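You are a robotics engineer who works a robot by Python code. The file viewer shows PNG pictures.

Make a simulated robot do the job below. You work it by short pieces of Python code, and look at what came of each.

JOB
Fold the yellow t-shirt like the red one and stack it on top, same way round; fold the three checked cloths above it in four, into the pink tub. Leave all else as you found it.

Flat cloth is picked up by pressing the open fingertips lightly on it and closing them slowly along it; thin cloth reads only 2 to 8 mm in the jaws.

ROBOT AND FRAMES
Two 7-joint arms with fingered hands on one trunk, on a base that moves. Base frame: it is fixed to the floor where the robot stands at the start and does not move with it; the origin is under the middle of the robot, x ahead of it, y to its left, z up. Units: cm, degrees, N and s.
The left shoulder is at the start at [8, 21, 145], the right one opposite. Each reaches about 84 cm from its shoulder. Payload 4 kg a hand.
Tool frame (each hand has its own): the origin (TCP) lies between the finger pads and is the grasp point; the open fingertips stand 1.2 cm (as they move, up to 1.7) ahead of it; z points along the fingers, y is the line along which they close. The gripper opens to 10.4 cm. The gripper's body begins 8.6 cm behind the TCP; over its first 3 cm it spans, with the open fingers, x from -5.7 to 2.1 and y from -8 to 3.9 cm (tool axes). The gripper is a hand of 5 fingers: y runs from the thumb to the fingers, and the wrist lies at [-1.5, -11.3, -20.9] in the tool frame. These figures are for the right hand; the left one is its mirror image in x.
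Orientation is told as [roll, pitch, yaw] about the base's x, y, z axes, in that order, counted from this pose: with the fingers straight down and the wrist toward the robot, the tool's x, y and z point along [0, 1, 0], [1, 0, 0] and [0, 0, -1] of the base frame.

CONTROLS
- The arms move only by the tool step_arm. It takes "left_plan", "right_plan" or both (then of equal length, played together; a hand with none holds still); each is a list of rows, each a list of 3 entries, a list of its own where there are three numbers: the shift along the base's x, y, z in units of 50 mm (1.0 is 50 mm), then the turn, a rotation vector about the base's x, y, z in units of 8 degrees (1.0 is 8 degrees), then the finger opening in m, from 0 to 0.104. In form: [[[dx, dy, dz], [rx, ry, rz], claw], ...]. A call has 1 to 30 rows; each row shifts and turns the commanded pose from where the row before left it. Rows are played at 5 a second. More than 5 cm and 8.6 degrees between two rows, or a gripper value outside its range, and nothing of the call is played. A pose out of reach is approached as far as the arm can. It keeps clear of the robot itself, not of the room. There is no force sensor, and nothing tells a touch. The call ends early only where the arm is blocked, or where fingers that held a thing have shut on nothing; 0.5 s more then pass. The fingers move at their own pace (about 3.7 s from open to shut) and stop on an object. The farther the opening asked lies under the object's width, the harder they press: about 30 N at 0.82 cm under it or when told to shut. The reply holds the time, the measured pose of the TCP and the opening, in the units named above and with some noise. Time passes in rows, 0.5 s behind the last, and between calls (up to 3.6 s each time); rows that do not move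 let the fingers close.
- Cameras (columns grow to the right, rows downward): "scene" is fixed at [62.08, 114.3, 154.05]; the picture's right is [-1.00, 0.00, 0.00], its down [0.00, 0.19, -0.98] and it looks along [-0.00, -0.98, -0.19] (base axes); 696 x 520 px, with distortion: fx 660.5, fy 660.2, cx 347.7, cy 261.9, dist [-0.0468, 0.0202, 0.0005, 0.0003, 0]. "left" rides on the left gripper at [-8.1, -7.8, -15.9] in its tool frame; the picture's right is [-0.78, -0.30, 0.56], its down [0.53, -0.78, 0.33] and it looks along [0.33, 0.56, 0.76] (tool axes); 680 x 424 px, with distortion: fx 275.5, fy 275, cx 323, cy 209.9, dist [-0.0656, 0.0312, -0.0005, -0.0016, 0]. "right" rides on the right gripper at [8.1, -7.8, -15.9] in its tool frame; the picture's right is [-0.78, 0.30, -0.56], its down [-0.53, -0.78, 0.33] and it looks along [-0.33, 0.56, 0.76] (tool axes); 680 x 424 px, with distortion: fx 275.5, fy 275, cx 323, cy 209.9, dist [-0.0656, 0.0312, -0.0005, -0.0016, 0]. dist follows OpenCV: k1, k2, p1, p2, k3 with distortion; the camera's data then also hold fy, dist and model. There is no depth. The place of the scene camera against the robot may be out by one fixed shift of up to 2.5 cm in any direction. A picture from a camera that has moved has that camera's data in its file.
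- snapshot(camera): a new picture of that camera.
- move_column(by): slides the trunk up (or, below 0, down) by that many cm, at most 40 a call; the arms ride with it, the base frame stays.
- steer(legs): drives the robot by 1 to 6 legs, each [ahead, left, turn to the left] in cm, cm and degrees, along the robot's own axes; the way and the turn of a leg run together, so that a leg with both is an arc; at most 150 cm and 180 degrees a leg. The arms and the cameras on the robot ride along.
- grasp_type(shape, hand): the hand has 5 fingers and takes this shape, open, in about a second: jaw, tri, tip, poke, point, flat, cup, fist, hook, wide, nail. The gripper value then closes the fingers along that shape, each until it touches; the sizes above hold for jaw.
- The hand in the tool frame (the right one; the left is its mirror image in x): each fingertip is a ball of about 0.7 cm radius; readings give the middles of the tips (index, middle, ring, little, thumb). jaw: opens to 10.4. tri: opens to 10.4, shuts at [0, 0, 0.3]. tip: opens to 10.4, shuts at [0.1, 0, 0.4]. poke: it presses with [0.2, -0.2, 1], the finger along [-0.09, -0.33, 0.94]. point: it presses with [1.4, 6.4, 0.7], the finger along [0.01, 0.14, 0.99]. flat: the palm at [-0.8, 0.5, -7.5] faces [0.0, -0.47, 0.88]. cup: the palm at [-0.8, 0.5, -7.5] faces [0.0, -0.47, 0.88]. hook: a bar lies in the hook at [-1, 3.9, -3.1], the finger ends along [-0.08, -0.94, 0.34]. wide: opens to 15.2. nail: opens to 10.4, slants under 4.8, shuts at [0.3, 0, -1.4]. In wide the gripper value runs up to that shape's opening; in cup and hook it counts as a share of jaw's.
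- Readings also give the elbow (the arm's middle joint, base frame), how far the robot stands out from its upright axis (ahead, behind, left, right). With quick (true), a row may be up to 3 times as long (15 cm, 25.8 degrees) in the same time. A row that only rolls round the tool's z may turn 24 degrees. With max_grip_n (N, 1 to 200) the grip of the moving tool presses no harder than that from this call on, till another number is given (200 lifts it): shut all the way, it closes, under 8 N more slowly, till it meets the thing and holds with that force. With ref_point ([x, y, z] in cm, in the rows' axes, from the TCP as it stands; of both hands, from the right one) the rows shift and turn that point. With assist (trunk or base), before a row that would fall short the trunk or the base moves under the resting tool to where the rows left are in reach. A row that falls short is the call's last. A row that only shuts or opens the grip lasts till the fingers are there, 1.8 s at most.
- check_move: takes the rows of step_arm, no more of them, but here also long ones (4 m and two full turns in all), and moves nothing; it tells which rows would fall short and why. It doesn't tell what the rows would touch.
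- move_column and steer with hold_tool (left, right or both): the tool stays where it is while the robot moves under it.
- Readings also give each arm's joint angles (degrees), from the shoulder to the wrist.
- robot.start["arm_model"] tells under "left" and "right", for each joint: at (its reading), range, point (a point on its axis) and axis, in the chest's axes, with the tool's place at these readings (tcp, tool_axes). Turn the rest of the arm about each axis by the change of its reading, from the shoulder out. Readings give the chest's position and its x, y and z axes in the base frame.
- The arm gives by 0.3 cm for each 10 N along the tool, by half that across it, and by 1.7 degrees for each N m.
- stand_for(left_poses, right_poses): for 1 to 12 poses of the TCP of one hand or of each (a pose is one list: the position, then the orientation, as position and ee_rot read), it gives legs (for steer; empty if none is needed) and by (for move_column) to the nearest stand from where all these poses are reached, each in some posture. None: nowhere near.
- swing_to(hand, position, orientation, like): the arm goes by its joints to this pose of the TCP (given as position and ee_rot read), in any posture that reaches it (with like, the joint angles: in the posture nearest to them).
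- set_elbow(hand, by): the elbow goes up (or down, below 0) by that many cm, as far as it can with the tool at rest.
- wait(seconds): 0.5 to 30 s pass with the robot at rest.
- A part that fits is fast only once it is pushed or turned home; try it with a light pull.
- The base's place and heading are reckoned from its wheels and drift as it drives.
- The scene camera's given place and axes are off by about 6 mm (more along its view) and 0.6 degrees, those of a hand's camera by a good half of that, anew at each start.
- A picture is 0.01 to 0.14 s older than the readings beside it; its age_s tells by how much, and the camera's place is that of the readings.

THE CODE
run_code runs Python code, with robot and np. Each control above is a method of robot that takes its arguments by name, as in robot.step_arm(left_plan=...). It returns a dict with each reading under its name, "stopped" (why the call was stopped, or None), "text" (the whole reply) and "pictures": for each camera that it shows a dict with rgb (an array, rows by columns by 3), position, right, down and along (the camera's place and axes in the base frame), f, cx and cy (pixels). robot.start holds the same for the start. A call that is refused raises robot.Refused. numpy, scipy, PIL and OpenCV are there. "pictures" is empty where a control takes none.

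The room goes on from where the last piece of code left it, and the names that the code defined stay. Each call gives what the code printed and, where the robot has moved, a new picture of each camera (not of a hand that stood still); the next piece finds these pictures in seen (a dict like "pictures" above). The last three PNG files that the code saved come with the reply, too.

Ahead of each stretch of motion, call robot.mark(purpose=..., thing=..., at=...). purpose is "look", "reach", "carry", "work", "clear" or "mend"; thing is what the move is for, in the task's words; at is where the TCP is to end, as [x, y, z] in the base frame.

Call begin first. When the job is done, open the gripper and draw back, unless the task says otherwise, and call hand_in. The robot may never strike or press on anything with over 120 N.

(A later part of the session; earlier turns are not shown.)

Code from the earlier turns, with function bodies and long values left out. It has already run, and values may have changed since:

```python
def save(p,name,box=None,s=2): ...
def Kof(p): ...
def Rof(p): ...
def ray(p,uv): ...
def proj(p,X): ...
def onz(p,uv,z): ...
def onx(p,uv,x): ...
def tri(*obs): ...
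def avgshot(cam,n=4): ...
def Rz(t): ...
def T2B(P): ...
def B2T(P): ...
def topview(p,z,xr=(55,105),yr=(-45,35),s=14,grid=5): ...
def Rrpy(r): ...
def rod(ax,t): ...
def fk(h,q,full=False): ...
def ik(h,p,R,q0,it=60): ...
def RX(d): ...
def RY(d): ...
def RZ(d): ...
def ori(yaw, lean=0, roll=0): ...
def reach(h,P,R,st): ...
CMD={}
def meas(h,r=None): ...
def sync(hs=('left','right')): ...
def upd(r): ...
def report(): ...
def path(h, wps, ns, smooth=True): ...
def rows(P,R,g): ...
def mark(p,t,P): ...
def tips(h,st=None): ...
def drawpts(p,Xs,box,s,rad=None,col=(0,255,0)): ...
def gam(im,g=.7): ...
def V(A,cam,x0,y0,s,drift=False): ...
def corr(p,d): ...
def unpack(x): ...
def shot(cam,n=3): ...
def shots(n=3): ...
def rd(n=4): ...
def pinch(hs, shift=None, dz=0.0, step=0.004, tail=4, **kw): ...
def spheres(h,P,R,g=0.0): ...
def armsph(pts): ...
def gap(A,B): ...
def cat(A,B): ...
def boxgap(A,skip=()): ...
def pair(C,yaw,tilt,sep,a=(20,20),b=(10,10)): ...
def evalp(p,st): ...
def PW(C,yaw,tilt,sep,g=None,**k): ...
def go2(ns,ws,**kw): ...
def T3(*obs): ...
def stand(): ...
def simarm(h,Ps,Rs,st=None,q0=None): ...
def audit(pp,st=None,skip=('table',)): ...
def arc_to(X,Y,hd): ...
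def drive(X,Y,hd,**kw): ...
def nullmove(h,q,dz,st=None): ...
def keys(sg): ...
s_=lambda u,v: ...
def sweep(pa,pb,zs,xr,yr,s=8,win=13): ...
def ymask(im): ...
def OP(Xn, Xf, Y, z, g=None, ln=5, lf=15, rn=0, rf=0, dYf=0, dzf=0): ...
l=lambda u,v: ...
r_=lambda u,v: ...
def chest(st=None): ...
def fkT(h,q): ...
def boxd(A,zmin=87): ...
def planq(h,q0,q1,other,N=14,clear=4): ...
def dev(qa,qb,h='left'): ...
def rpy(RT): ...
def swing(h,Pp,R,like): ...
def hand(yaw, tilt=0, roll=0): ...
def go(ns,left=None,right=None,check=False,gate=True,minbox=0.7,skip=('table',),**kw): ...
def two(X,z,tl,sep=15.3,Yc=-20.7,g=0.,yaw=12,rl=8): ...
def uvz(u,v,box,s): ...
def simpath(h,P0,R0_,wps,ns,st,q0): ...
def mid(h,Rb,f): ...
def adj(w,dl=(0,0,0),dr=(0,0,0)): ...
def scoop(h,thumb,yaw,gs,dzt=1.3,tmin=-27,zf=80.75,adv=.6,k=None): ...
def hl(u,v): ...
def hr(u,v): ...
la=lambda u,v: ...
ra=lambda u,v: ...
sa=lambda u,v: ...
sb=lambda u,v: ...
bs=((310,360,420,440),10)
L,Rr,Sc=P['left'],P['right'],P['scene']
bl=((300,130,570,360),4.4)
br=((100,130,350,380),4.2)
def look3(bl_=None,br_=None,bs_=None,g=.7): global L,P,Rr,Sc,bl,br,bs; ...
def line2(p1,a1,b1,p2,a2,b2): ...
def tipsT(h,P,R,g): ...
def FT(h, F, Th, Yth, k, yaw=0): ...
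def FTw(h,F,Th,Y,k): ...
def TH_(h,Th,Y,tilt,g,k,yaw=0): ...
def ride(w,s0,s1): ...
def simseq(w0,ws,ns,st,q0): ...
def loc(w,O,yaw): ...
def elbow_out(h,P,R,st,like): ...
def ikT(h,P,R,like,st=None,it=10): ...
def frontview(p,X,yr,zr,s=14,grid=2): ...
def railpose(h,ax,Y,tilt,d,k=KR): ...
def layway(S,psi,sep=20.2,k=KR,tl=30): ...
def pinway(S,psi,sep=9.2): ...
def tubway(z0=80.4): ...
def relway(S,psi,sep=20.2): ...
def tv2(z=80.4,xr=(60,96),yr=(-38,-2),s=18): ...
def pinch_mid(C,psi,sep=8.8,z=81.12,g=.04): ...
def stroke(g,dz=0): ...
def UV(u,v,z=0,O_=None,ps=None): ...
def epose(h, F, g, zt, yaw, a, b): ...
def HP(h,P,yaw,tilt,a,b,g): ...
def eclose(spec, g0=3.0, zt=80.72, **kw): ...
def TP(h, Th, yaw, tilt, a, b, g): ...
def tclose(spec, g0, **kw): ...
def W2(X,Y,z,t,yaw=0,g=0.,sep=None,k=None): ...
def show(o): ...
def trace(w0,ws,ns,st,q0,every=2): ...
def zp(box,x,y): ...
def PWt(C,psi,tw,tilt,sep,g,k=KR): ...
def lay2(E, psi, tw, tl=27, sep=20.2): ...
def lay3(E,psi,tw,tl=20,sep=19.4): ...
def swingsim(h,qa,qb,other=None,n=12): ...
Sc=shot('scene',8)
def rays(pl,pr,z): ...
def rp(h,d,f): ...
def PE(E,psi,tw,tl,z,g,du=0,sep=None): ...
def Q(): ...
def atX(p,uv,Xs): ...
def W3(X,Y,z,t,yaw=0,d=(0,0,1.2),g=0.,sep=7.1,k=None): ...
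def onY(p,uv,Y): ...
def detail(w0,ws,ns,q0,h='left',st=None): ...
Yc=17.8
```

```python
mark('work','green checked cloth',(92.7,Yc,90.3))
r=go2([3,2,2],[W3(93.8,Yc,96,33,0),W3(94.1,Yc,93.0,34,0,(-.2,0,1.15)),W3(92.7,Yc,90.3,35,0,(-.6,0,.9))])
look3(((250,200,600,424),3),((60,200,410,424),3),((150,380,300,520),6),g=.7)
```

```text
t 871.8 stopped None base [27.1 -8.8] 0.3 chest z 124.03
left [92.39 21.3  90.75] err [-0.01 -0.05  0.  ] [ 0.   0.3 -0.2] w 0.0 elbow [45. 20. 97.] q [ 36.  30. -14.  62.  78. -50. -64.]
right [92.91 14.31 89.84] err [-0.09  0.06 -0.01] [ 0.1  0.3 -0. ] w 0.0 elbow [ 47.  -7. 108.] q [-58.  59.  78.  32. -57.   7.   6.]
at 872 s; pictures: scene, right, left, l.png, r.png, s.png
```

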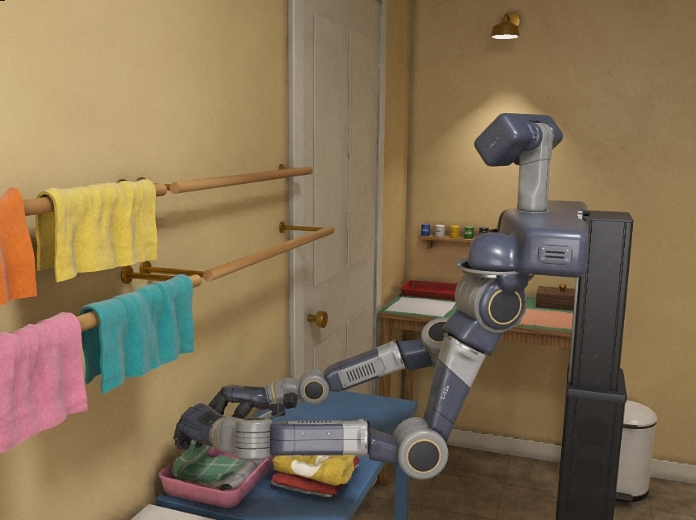

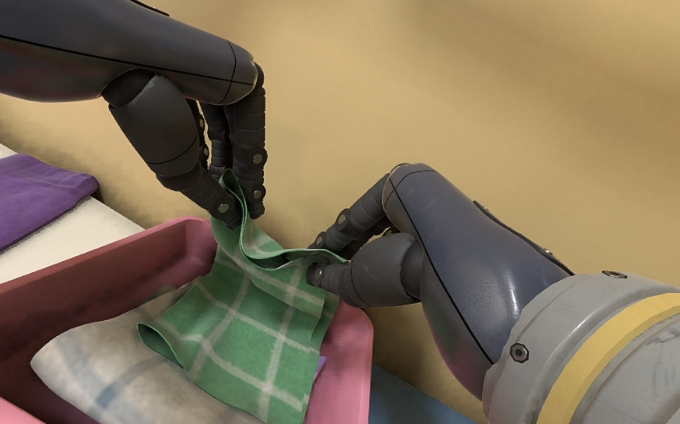

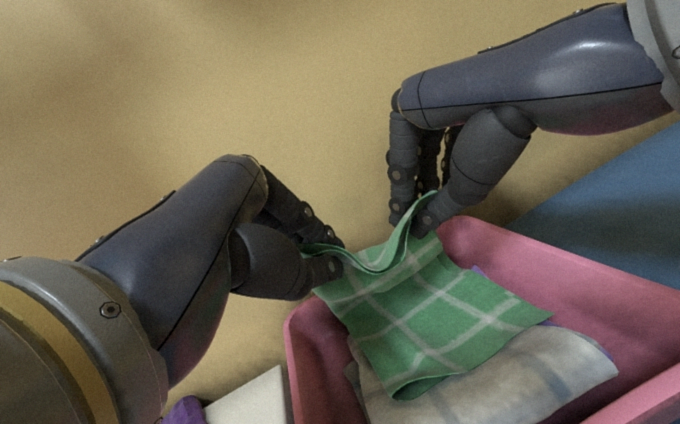

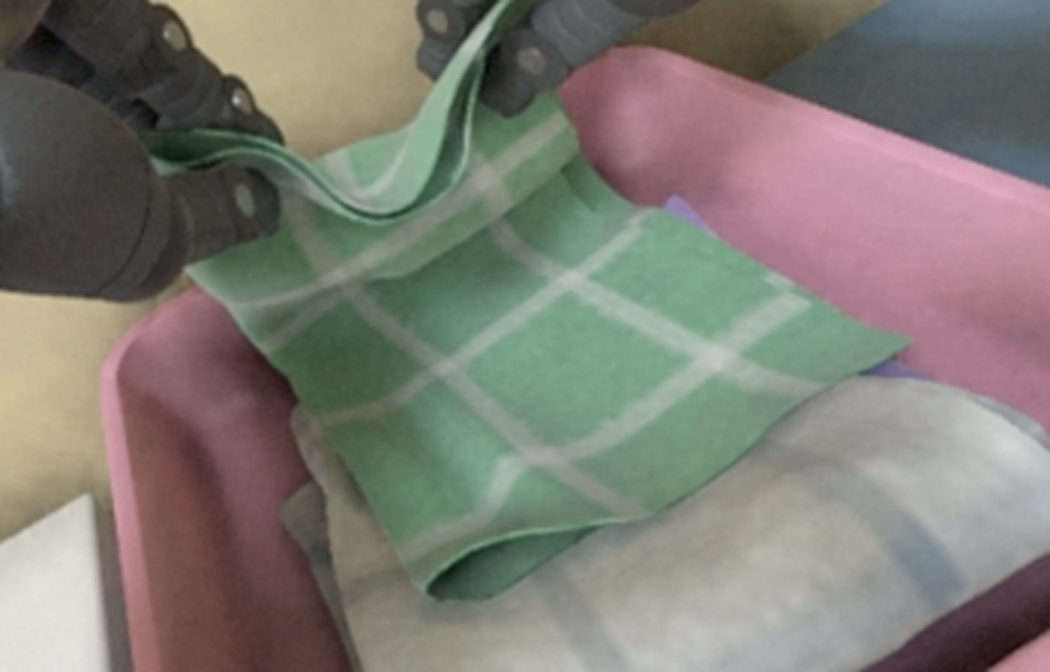

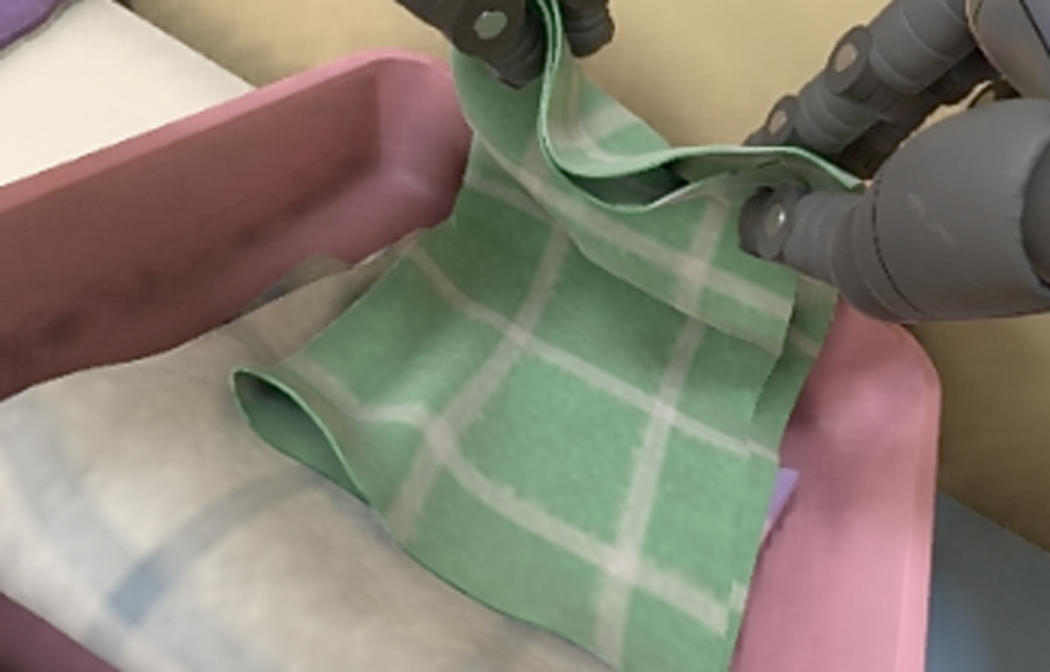

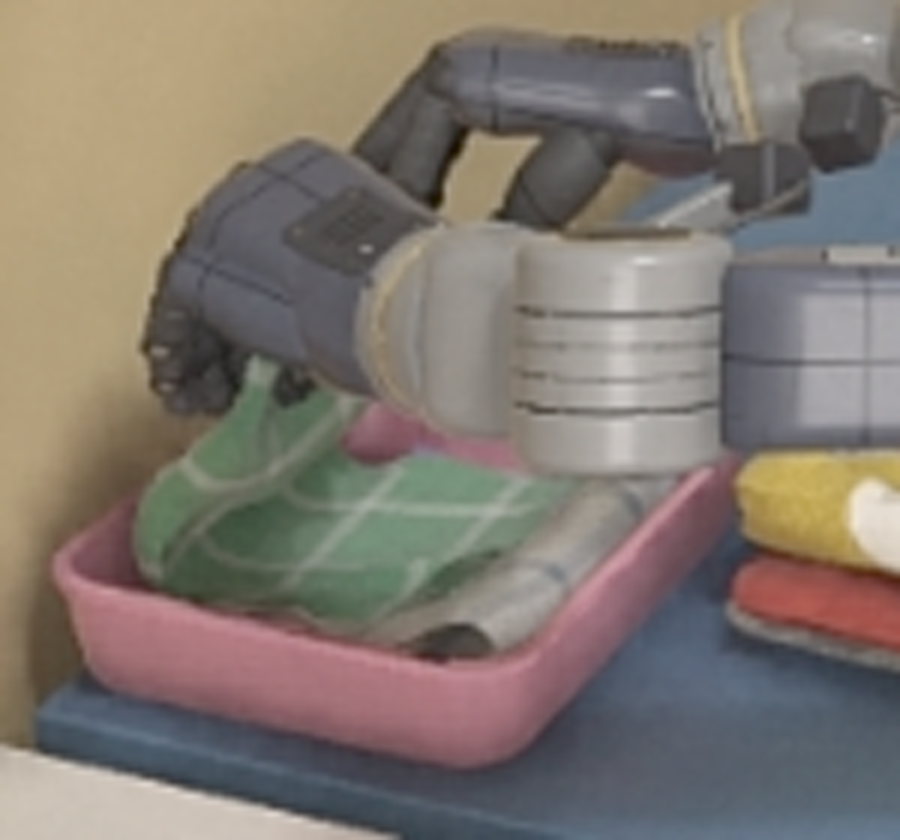

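```python
for n,a,b in [('Lcorner',(428,592),(236,375)),('endL stripe',(630,510),(400,535)),('s1L',(545,455),(440,440)),('s1R',(713,360),(625,570)),('s2L',(445,368),(517,335)),('s2R',(570,280),(662,412)),('s4R',(488,178),(700,270)),('s4L',(335,275),(530,180))]:
    print(n,T3((L,zp(bl,*a)),(Rr,zp(br,*b))))
for a in [(912,343),(825,388)]:
    print(a,[B2T(onz(L,zp(bl,*a),z)).round(1).tolist() for z in (82.3,83,84)])
print(B2T(tips('left')).round(1).tolist());print(B2T(tips('right')).round(1).tolist())
w0={h:CMD[h] for h in CMD}
for t in (28,32,36):
    bk=[W3(90.8,17.5,88.2,(35+t)/2,0,(-1,0,.6)),W3(89.2,17.2,86.4,t,0,(-1.2,0,.3))]
    show(simseq(w0,bk,[2,3],stand(),Q()))
    ex=[W3(86,17.2,86.8,t-3,0,(-1.2,0,.3),g=.03),W3(82,17.2,89.5,t-5,0,(-1.2,0,.3),g=.04)]
    show(simseq(w0,bk+ex,[2,3,3,3],stand(),Q()))
```

```text
Lcorner (array([86. , 21.9, 83.8]), [0.07, 0.07])
endL stripe (array([85.8, 17.6, 82.7]), [0.02, 0.02])
s1L (array([88. , 18.3, 82.7]), [0.07, 0.07])
s1R (array([88.8, 13.4, 81.3]), [0.05, 0.05])
s2L (array([92.7, 18.7, 81.7]), [0.08, 0.08])
s2R (array([93.1, 14.3, 81.6]), [0.08, 0.08])
s4R (array([93.3, 15.2, 86. ]), [0.13, 0.13])
s4L (array([92.9, 20.2, 86.2]), [0.08, 0.08])
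(912, 343) [[85.8, 10.6, 82.3], [85.4, 11.0, 83.0], [84.7, 11.7, 84.0]]
(825, 388) [[86.0, 12.7, 82.3], [85.6, 13.0, 83.0], [84.9, 13.5, 84.0]]
[[92.7, 20.5, 90.8], [93.1, 22.1, 90.2], [93.3, 23.9, 90.2], [93.3, 25.5, 90.8], [91.9, 21.3, 90.0]]
[[93.3, 15.1, 89.9], [93.7, 13.6, 89.5], [93.9, 11.8, 89.3], [93.8, 9.9, 90.1], [92.5, 14.3, 89.1]]
{'left': (0.0, 59, 2.8, 'tub'), 'right': (0.0, 29, 2.2, 'stack')} 1.8 {'left': [39.0, 25.0, -16.0, 65.0, 72.0, -52.0, -60.0], 'right': [-61.0, 53.0, 71.0, 37.0, -52.0, -1.0, 14.0]}
{'left': (0.0, 50, 2.8, 'tub'), 'right': (0.0, 29, 1.5, 'stack')} 1.8 {'left': [46.0, 16.0, -16.0, 85.0, 61.0, -65.0, -47.0], 'right': [-77.0, 45.0, 63.0, 61.0, -40.0, -21.0, 18.0]}
{'left': (0.0, 59, 2.5, 'tub'), 'right': (0.0, 29, 1.3, 'stack')} 1.8 {'left': [38.0, 23.0, -14.0, 64.0, 77.0, -51.0, -67.0], 'right': [-62.0, 54.0, 77.0, 36.0, -54.0, 6.0, 10.0]}
{'left': (0.0, 52, 2.5, 'tub'), 'right': (0.0, 28, 1.1, 'stack')} 1.8 {'left': [46.0, 14.0, -14.0, 85.0, 65.0, -63.0, -53.0], 'right': [-79.0, 44.0, 66.0, 61.0, -44.0, -15.0, 20.0]}
{'left': (0.0, 59, 2.1, 'tub'), 'right': (0.0, 29, 0.5, 'stack')} 1.8 {'left': [38.0, 22.0, -12.0, 63.0, 82.0, -51.0, -75.0], 'right': [-62.0, 54.0, 80.0, 34.0, -54.0, 12.0, 6.0]}
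{'left': (0.0, 53, 2.1, 'tub'), 'right': (0.0, 25, 0.5, 'stack')} 1.8 {'left': [45.0, 12.0, -12.0, 84.0, 69.0, -62.0, -59.0], 'right': [-82.0, 45.0, 72.0, 60.0, -48.0, -8.0, 19.0]}
at 872 s; pictures: none, as the robot has not moved
```

```python
bk=[W3(91.2,16.9,88.0,29,0,(-1,0,.7)),W3(90.0,16.1,85.7,22,0,(-1.1,0,.6))]
show(simseq(w0,bk,[3,3],stand(),Q()))
for h in ('left','right'): print(tipsT(h,bk[-1][h][0],bk[-1][h][1],.1).round(1).tolist())
mark('work','green checked cloth',(90,16.1,85.7))
r=go2([3,3],bk,minbox=0.3)
look3(((250,170,620,424),2.8),((60,170,430,424),2.8),((150,380,300,520),6),g=.7)
```

```text
{'left': (0.0, 59, 2.7, 'tub'), 'right': (0.0, 29, 2.1, 'tub')} 1.8 {'left': [37.0, 28.0, -18.0, 64.0, 65.0, -52.0, -50.0], 'right': [-56.0, 52.0, 57.0, 35.0, -41.0, -10.0, 16.0]}
[[90.1, 18.9, 86.2], [90.6, 20.4, 85.7], [91.0, 22.0, 85.6], [91.0, 24.0, 86.5], [88.8, 19.7, 85.4]]
[[91.2, 13.3, 85.6], [91.7, 11.8, 85.1], [92.1, 10.2, 85.0], [92.1, 8.2, 85.9], [89.9, 12.5, 84.8]]
t 873.5 stopped None base [27.1 -8.8] 0.3 chest z 124.03
left [89.43 19.61 85.9 ] err [-0.02 -0.04 -0.1 ] [-0.2  0.3 -0.1] w 0.0 elbow [44. 20. 96.] q [ 37.  27. -18.  64.  65. -53. -50.]
right [90.46 12.56 85.31] err [-0.09  0.01 -0.09] [-0.1  0.4 -0.1] w 0.0 elbow [ 46. -10. 104.] q [-57.  51.  58.  37. -41. -11.  15.]
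at 873 s; pictures: scene, right, left, l.png, r.png, s.png
```

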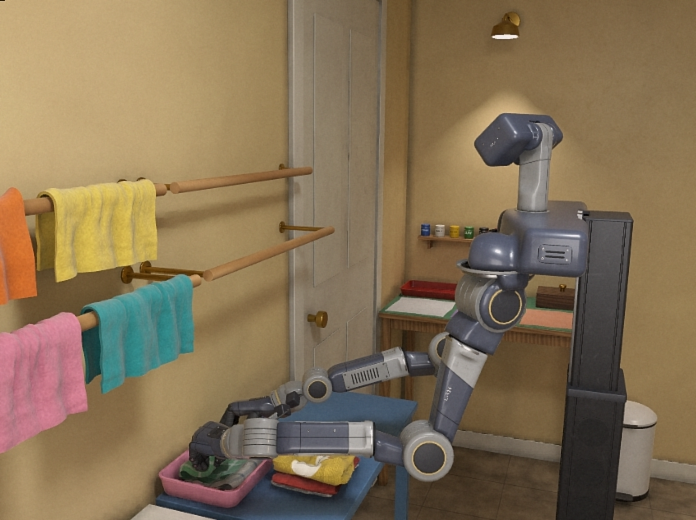

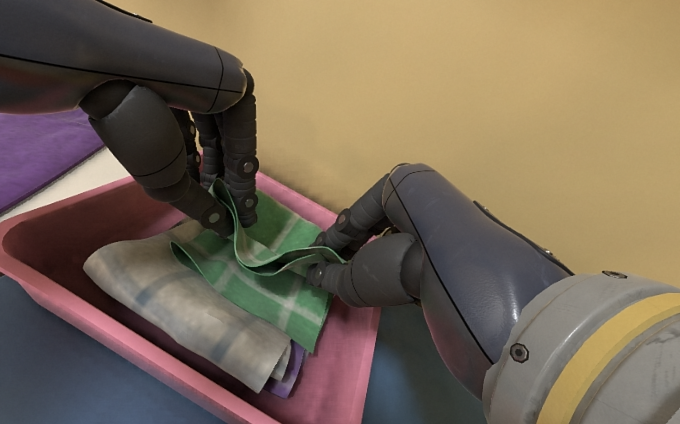

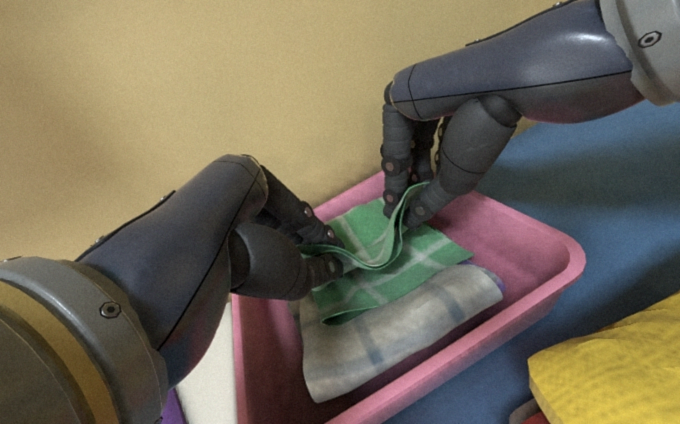

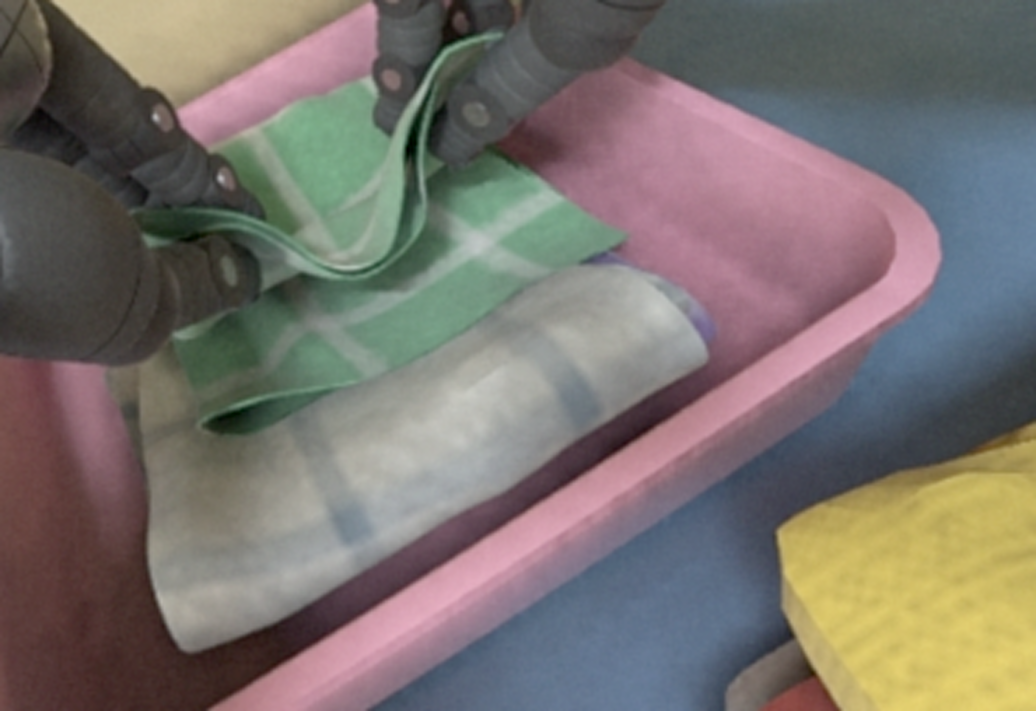

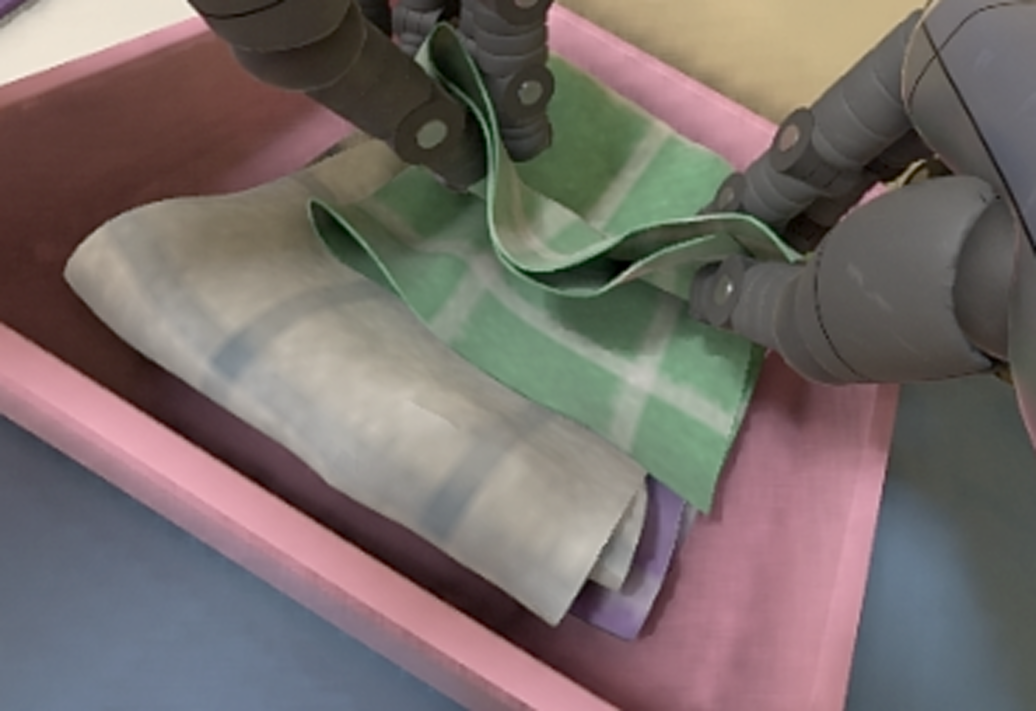

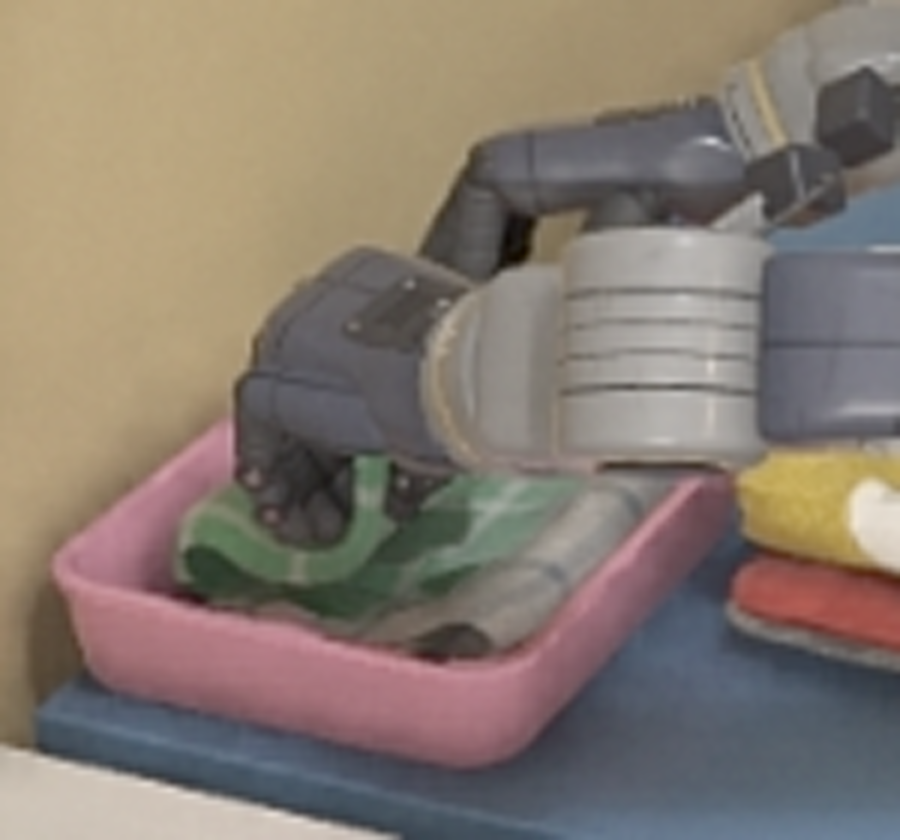

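```python
for a in [(300,565),(375,500),(232,510),(180,550),(190,540),(370,460),(430,590),(385,610),(300,600)]:
    print(a,[onY(Sc,zp(bs,*a),Y).tolist() for Y in (21.5,22.5)])
for n,a,b in [('Lcorner',(200,425),(311,203)),('Rcorner',(628,238),(706,513)),('s1L',(315,322),(478,262)),('s1R',(480,240),(643,378)),('top stripe at loop',(252,128),(665,128))]:
    print(n,T3((L,zp(bl,*a)),(Rr,zp(br,*b))))
look3(((290,180,430,300),7.5),((210,170,350,300),7.5),((170,440,240,495),14),g=.65)
```

```text
(300, 565) [[92.1, 21.5, 83.0], [91.4, 22.5, 83.7]]
(375, 500) [[88.9, 21.5, 86.1], [88.3, 22.5, 86.7]]
(232, 510) [[94.7, 21.5, 84.6], [94.1, 22.5, 85.2]]
(180, 550) [[97.0, 21.5, 82.6], [96.3, 22.5, 83.2]]
(190, 540) [[96.5, 21.5, 83.0], [95.8, 22.5, 83.7]]
(370, 460) [[89.1, 21.5, 87.6], [88.4, 22.5, 88.2]]
(430, 590) [[86.9, 21.5, 83.1], [86.2, 22.5, 83.8]]
(385, 610) [[88.7, 21.5, 82.0], [88.1, 22.5, 82.6]]
(300, 600) [[92.1, 21.5, 81.6], [91.4, 22.5, 82.3]]
Lcorner (array([86.5, 22. , 83.5]), [0.03, 0.03])
Rcorner (array([86. , 10.3, 81.8]), [0.05, 0.05])
s1L (array([88.3, 18.3, 82.6]), [0.06, 0.06])
s1R (array([88.3, 13.1, 81.9]), [0.04, 0.04])
top stripe at loop (array([95.7, 16.5, 83.9]), [0.05, 0.05])
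at 873 s; pictures: l.png, r.png, s.png
```

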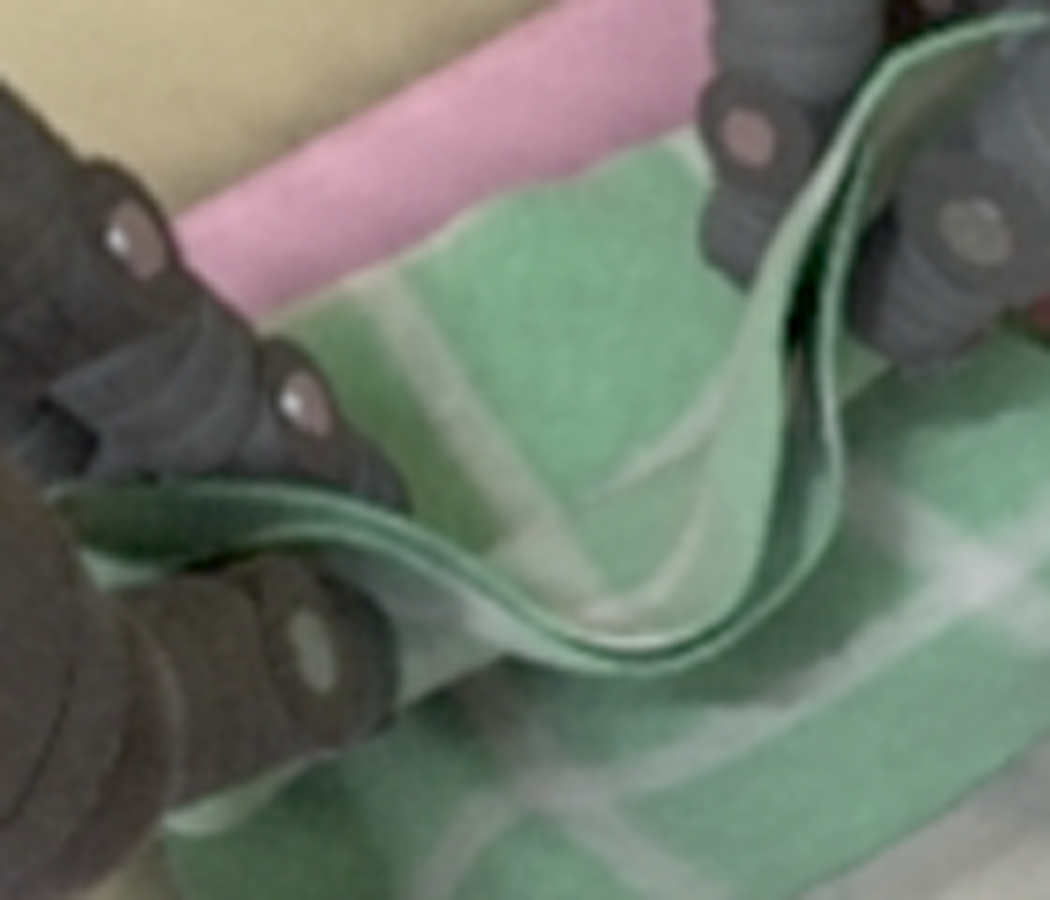

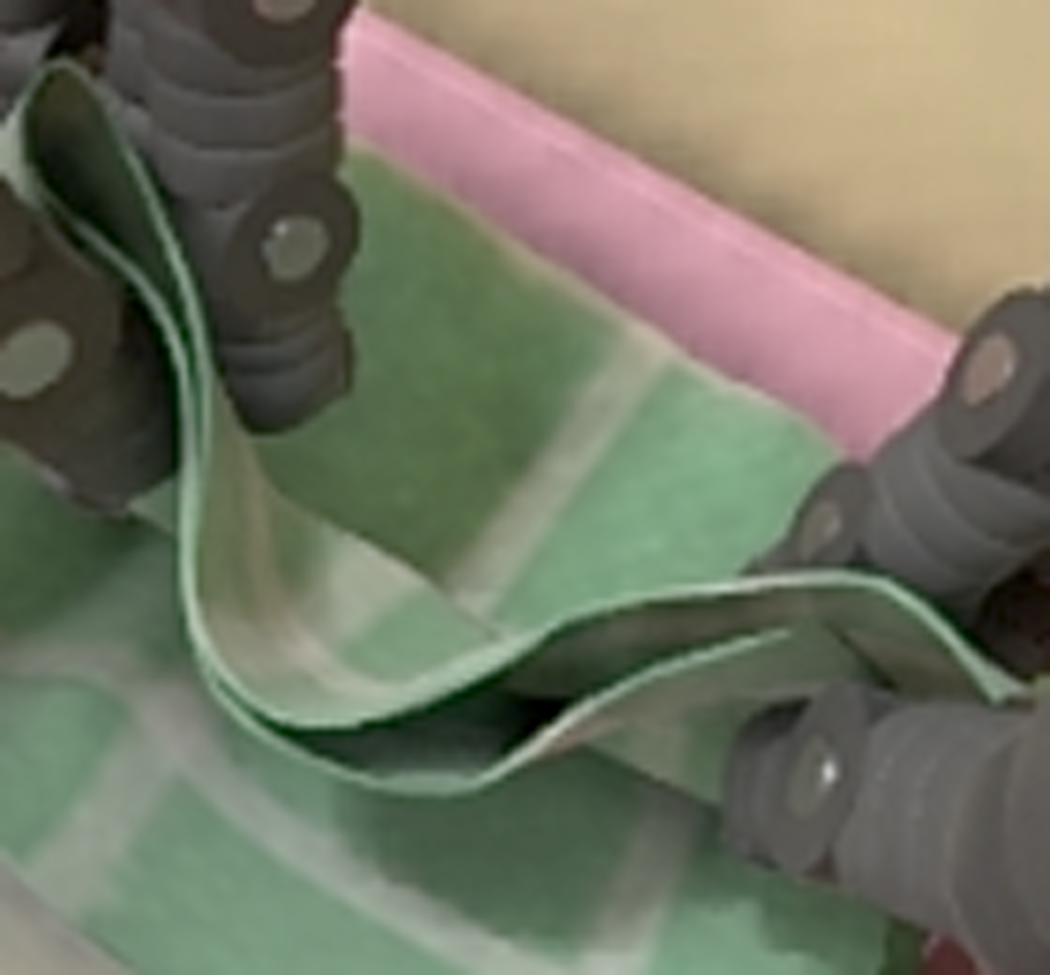

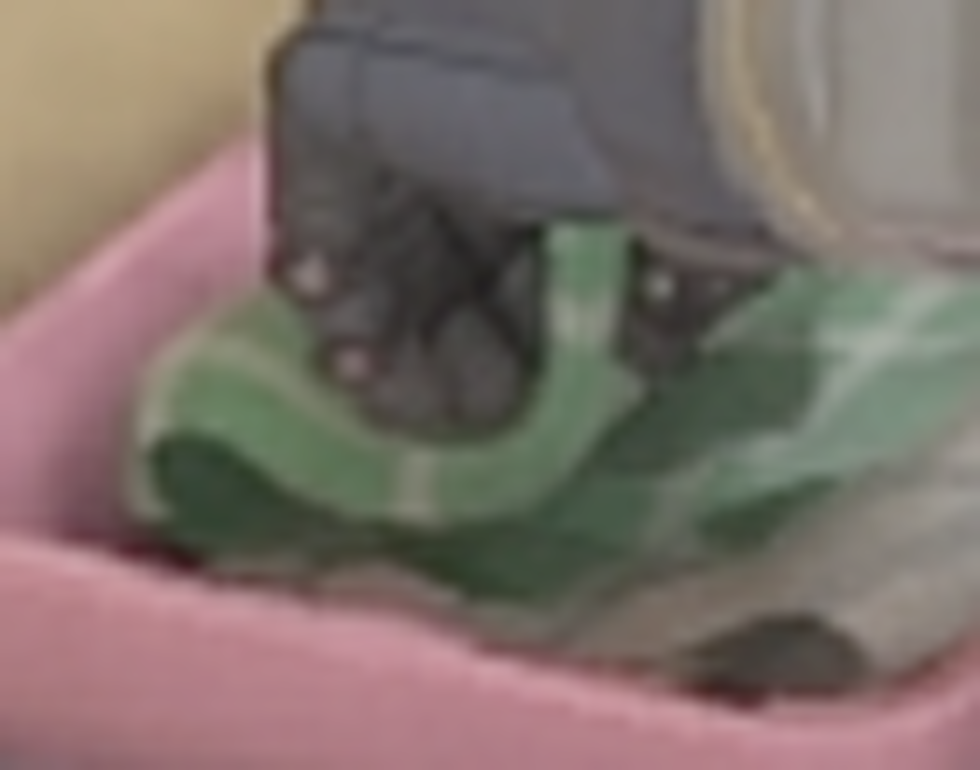

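```python
w0={h:CMD[h] for h in CMD}
d=(-1.1,0,.6)
a1=[W3(91.2,16.1,85.5,22,0,d)]
rel=[W3(90.9,16.1,85.8,22,0,d,g=.013),W3(90.5,16.1,86.2,22,0,d,g=.018),W3(90.1,16.1,86.6,22,0,d,g=.024),W3(89.3,16.1,87.5,21,0,d,g=.030,sep=7.8),W3(87.6,16.3,89.8,20,0,d,g=.034,sep=9),W3(86.5,16.6,93.5,20,0,(0,0,0),g=.034,sep=9.5)]
ns=[2,2,1,1,2,2,3]
show(simseq(w0,a1+rel,ns,stand(),Q()))
r=go2([2],a1,minbox=0.3)
mark('clear','green checked cloth',(86.5,16.6,93.5))
r=go2(ns[1:],rel,minbox=0.3)
look3(((250,170,620,424),2.8),((60,170,430,424),2.8),((150,380,300,520),6),g=.7)
```

```text
{'left': (0.0, 50, 2.5, 'tub'), 'right': (0.0, 28, 1.9, 'tub')} 1.8 {'left': [42.0, 29.0, -18.0, 78.0, 58.0, -65.0, -36.0], 'right': [-67.0, 47.0, 52.0, 62.0, -29.0, -32.0, 12.0]}
t 874.3 stopped None base [27.1 -8.8] 0.3 chest z 124.03
left [90.62 19.58 85.75] err [-0.03 -0.07 -0.05] [-0.2  0.2 -0.1] w 0.0 elbow [45. 20. 97.] q [ 36.  29. -18.  61.  66. -52. -51.]
right [91.7  12.55 85.16] err [-0.05 -0.   -0.04] [-0.1  0.3 -0.1] w 0.0 elbow [ 48. -10. 105.] q [-54.  54.  59.  32. -45.  -9.  16.]
t 877.8 stopped None base [27.1 -8.8] 0.3 chest z 124.14
left [86.44 21.27 93.42] err [-0.06 -0.08 -0.08] [-0.4  0.2  0.1] w 3.46 elbow [44. 21. 97.] q [ 43.  28. -20.  79.  58. -65. -36.]
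right [86.39 11.87 93.44] err [-0.11  0.02 -0.06] [ 0.1  0.1 -0.1] w 3.43 elbow [ 42. -10. 103.] q [-68.  47.  53.  62. -30. -32.  12.]
at 878 s; pictures: scene, right, left, l.png, r.png, s.png
```

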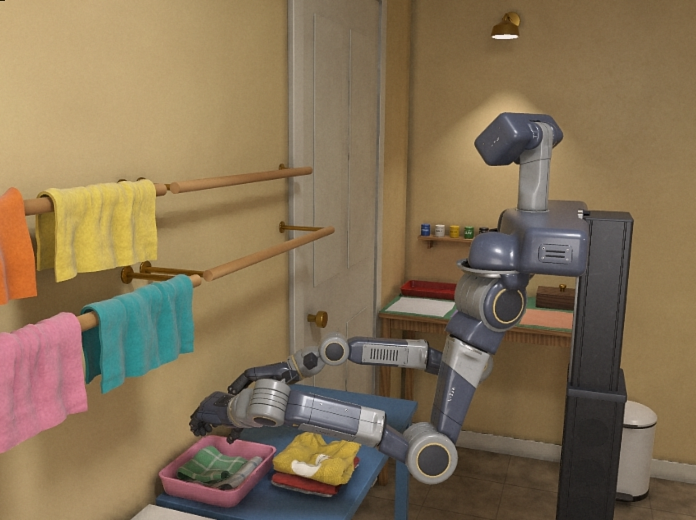

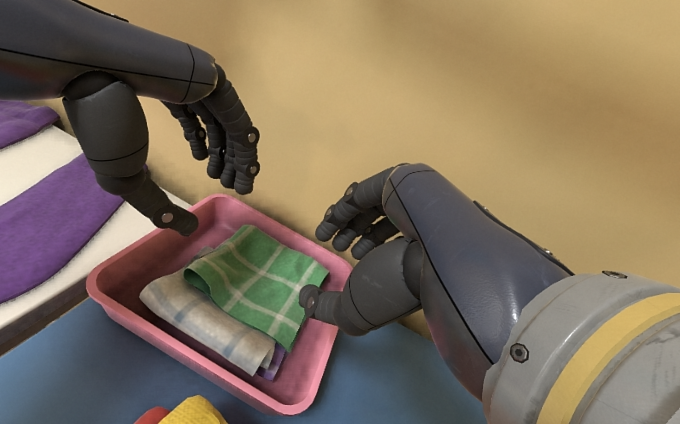

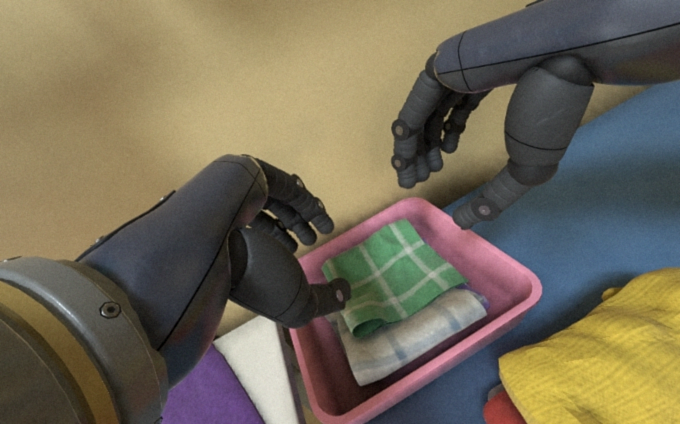

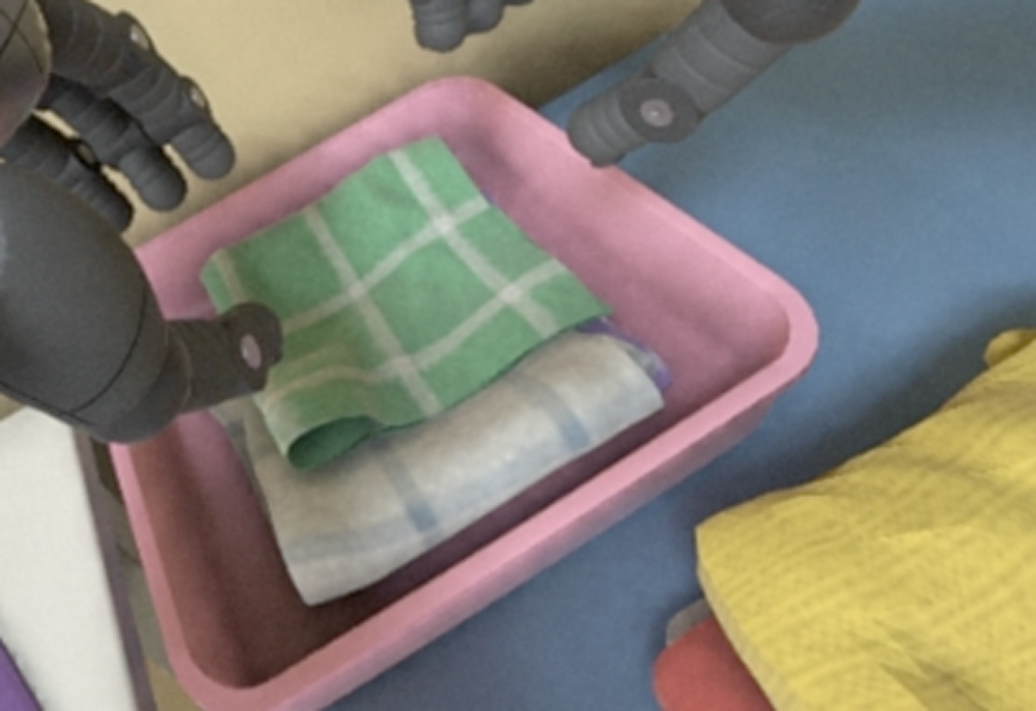

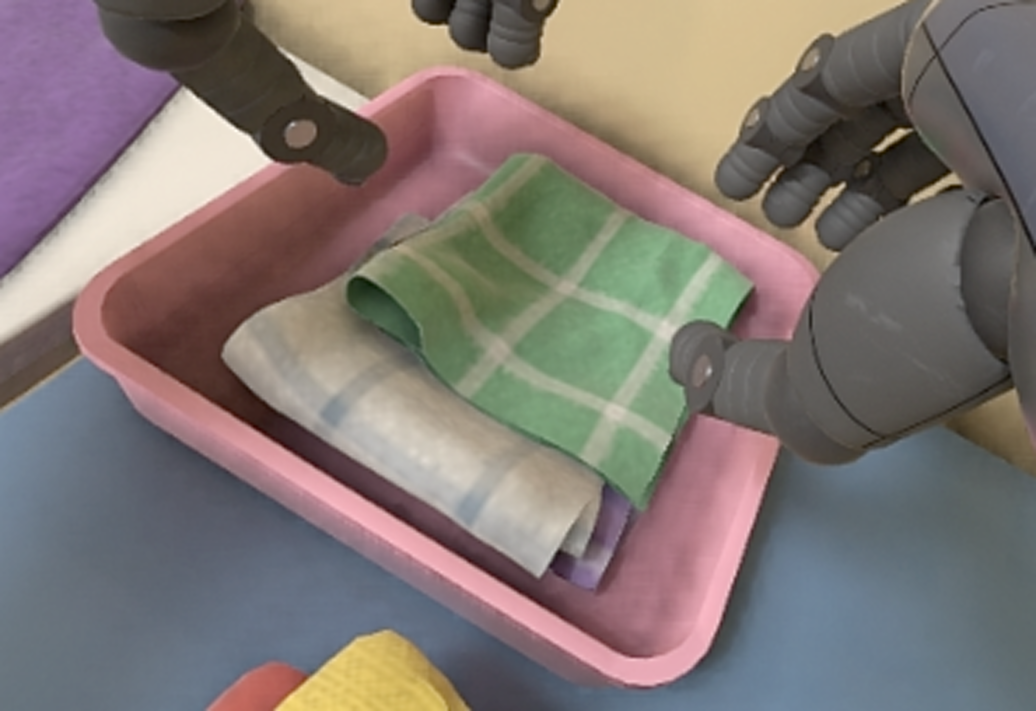

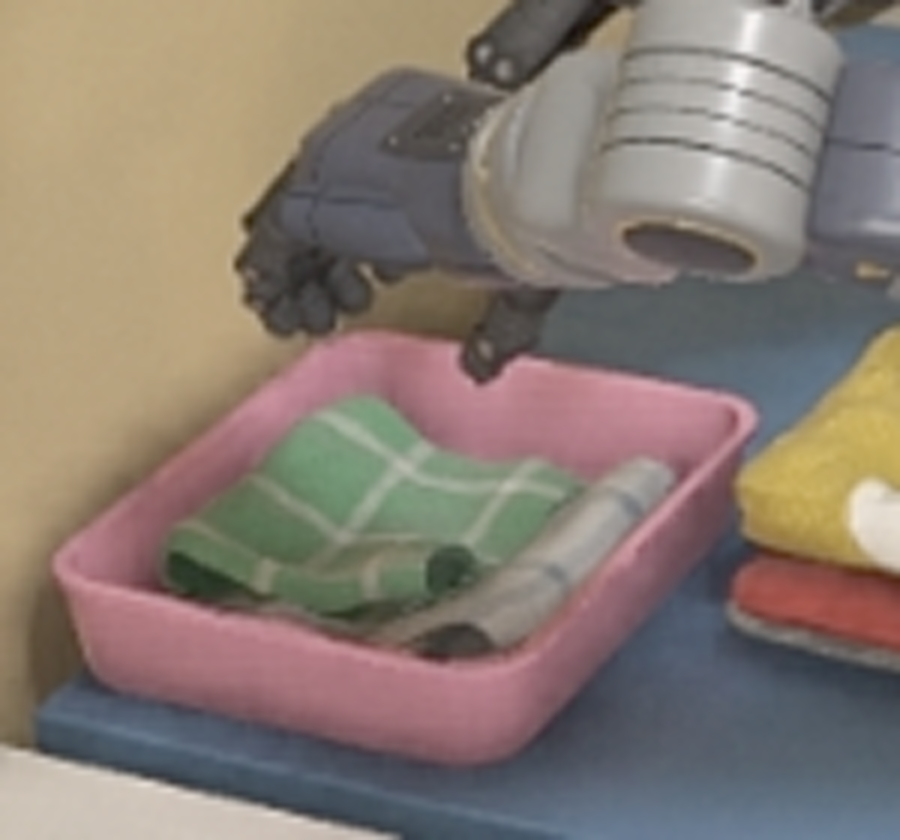

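```python
for n,a,b in [('near-left top',(290,445),(352,278)),('near-left bottom',(305,468),(360,315)),('near right',(612,312),(643,510)),('far right',(440,140),(752,285)),('far left',(203,270),(515,155)),('s5L',(405,365),(500,350)),('s5R',(510,293),(617,412)),('s4L',(357,290),(566,287)),('s4R',(443,226),(668,330)),('bend mid',(308,208),(622,213)),('white nl',(310,603),(222,352)),('white nr',(663,402),(540,577))]:
    print(n,T3((L,zp(bl,*a)),(Rr,zp(br,*b))))
look3(((310,200,510,400),5),((125,205,345,395),5),((165,435,265,500),10),g=.7)
```

```text
near-left top (array([85.7, 22.2, 85.1]), [0.01, 0.01])
near-left bottom (array([86.5, 22.2, 82.2]), [0.03, 0.03])
near right (array([86. , 10.3, 81.7]), [0.05, 0.05])
far right (array([95.9, 10.5, 83.6]), [0.18, 0.18])
far left (array([95.7, 22.2, 83.8]), [0.03, 0.03])
s5L (array([87.8, 17.5, 82.6]), [0.07, 0.07])
s5R (array([88.3, 12.8, 82.4]), [0.05, 0.05])
s4L (array([92.3, 17.1, 81.9]), [0.06, 0.06])
s4R (array([92.9, 12.6, 82.1]), [0.11, 0.11])
bend mid (array([96.2, 16.9, 83.4]), [0.01, 0.01])
white nl (array([82.1, 23.7, 83.6]), [0.1, 0.1])
white nr (array([81.6, 12.3, 83.7]), [0.0, 0.0])
at 878 s; pictures: l.png, r.png, s.png
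```

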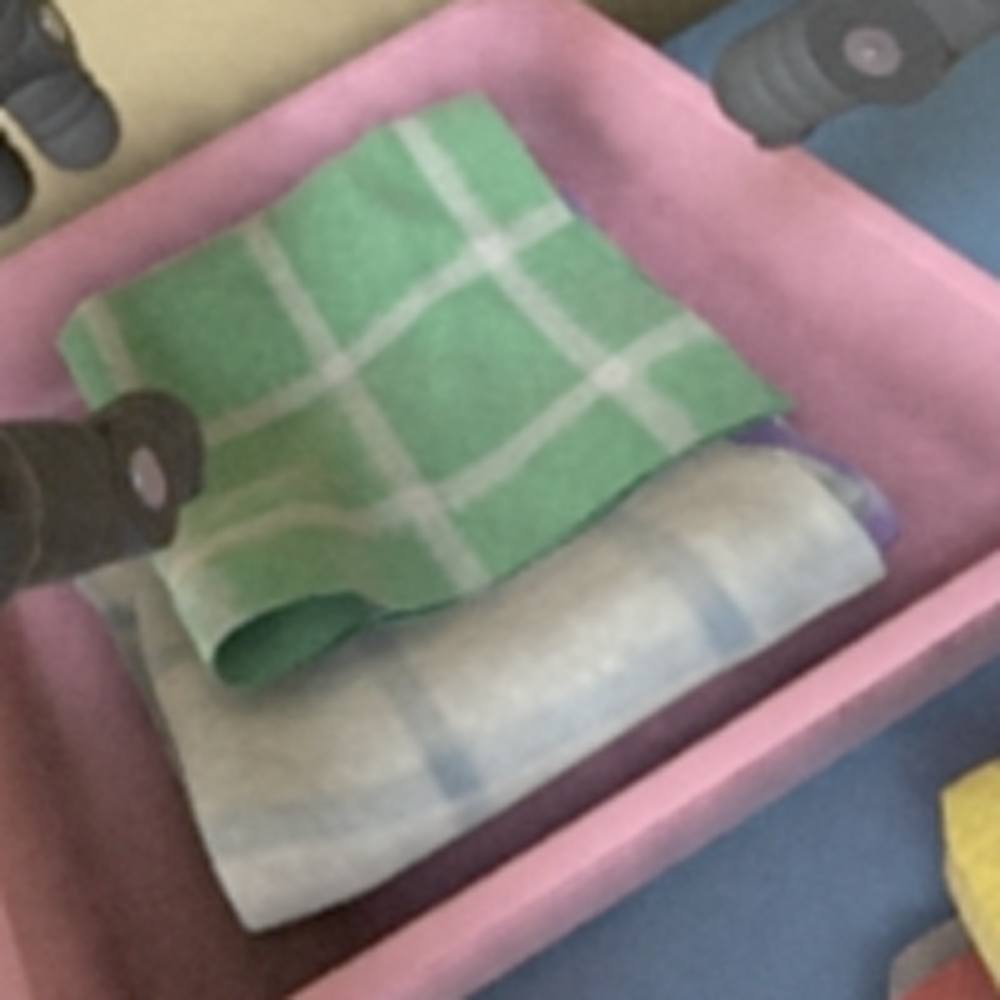

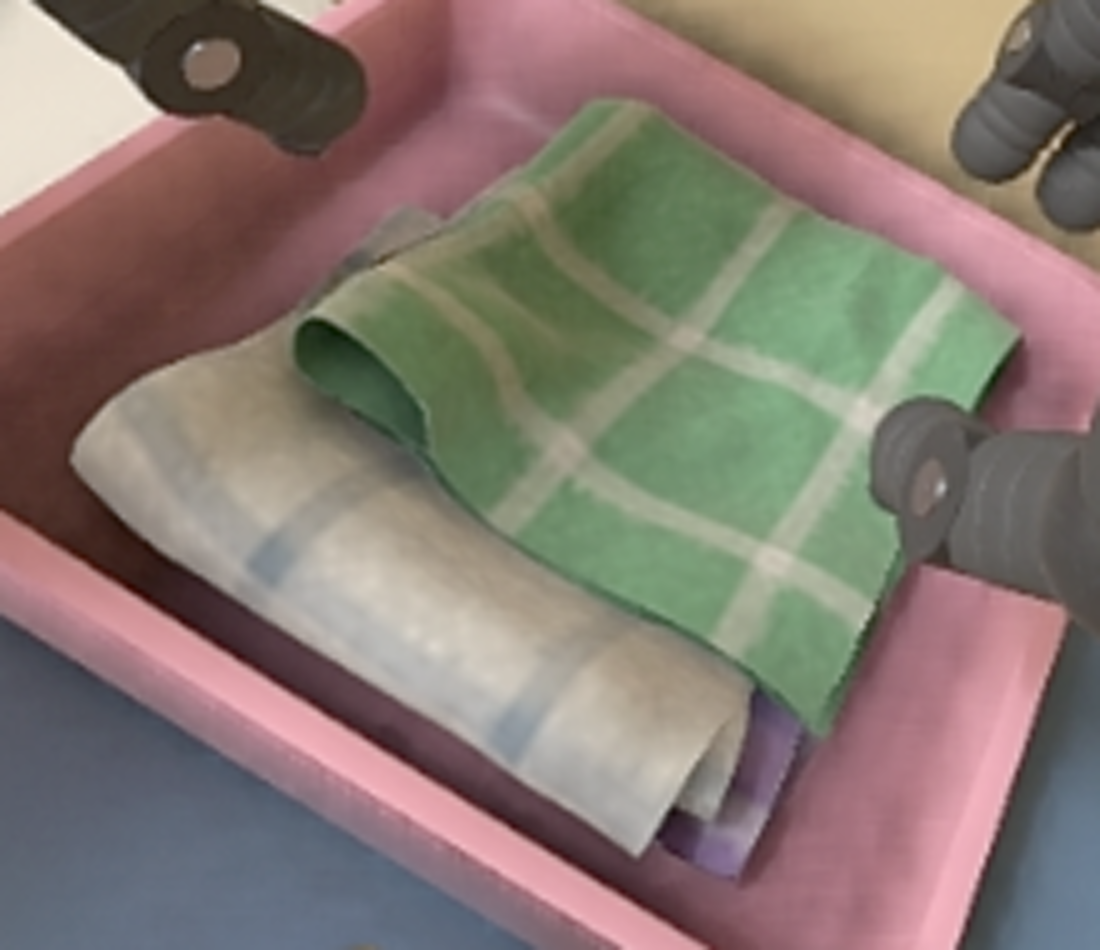

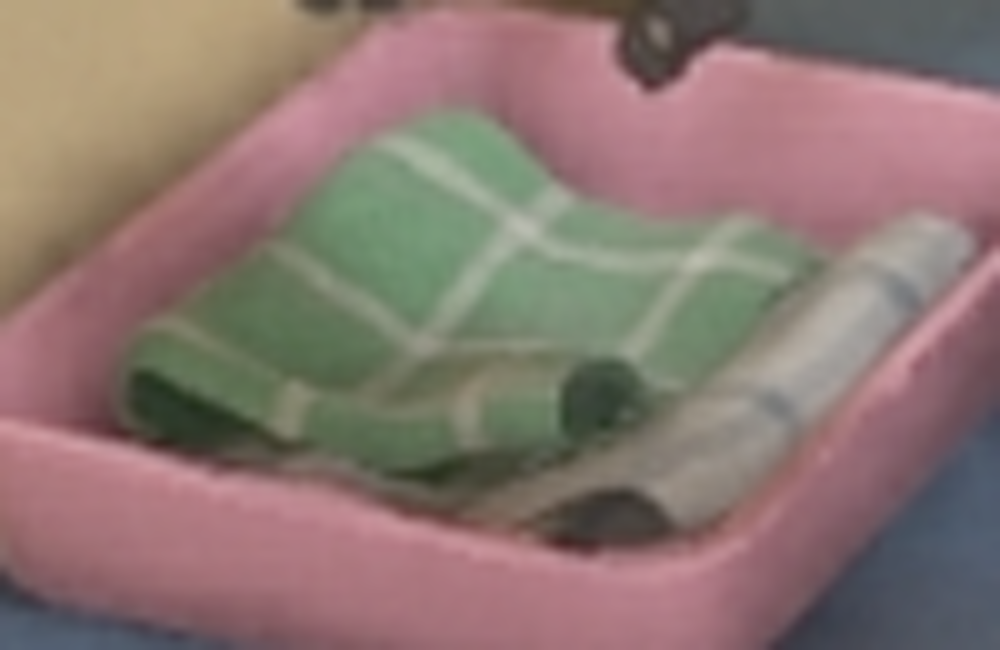

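```python
w0={h:CMD[h] for h in CMD}
out=[W2(81,14,98,19,0,g=.05,sep=12),W2(72,8,101,16,0,g=.07,sep=17),W2(62,3,101.5,14,0,g=.085,sep=22)]
ns=[3,4,4]
show(simseq(w0,out,ns,stand(),Q()));trace(w0,out,ns,stand(),Q())
```

```text
{'left': (0.0, 12, 7.6, 'teal'), 'right': (0.0, 9, 7.8, 'stack')} 4.1 {'left': [62.0, -1.0, -16.0, 135.0, 56.0, -103.0, -24.0], 'right': [-82.0, -6.0, 39.0, 138.0, -12.0, -78.0, 37.0]}
left [[43, 29, -20, 78], [46, 26, -20, 90], [49, 22, -20, 101], [52, 17, -21, 112], [56, 10, -21, 122], [60, 3, -18, 131]] err 0.0 mg 12
right [[-67, 47, 53, 61], [-73, 43, 52, 77], [-78, 37, 52, 92], [-82, 28, 51, 107], [-84, 16, 49, 120], [-84, 2, 43, 132]] err 0.0 mg 9
at 878 s; pictures: none, as the robot has not moved
```

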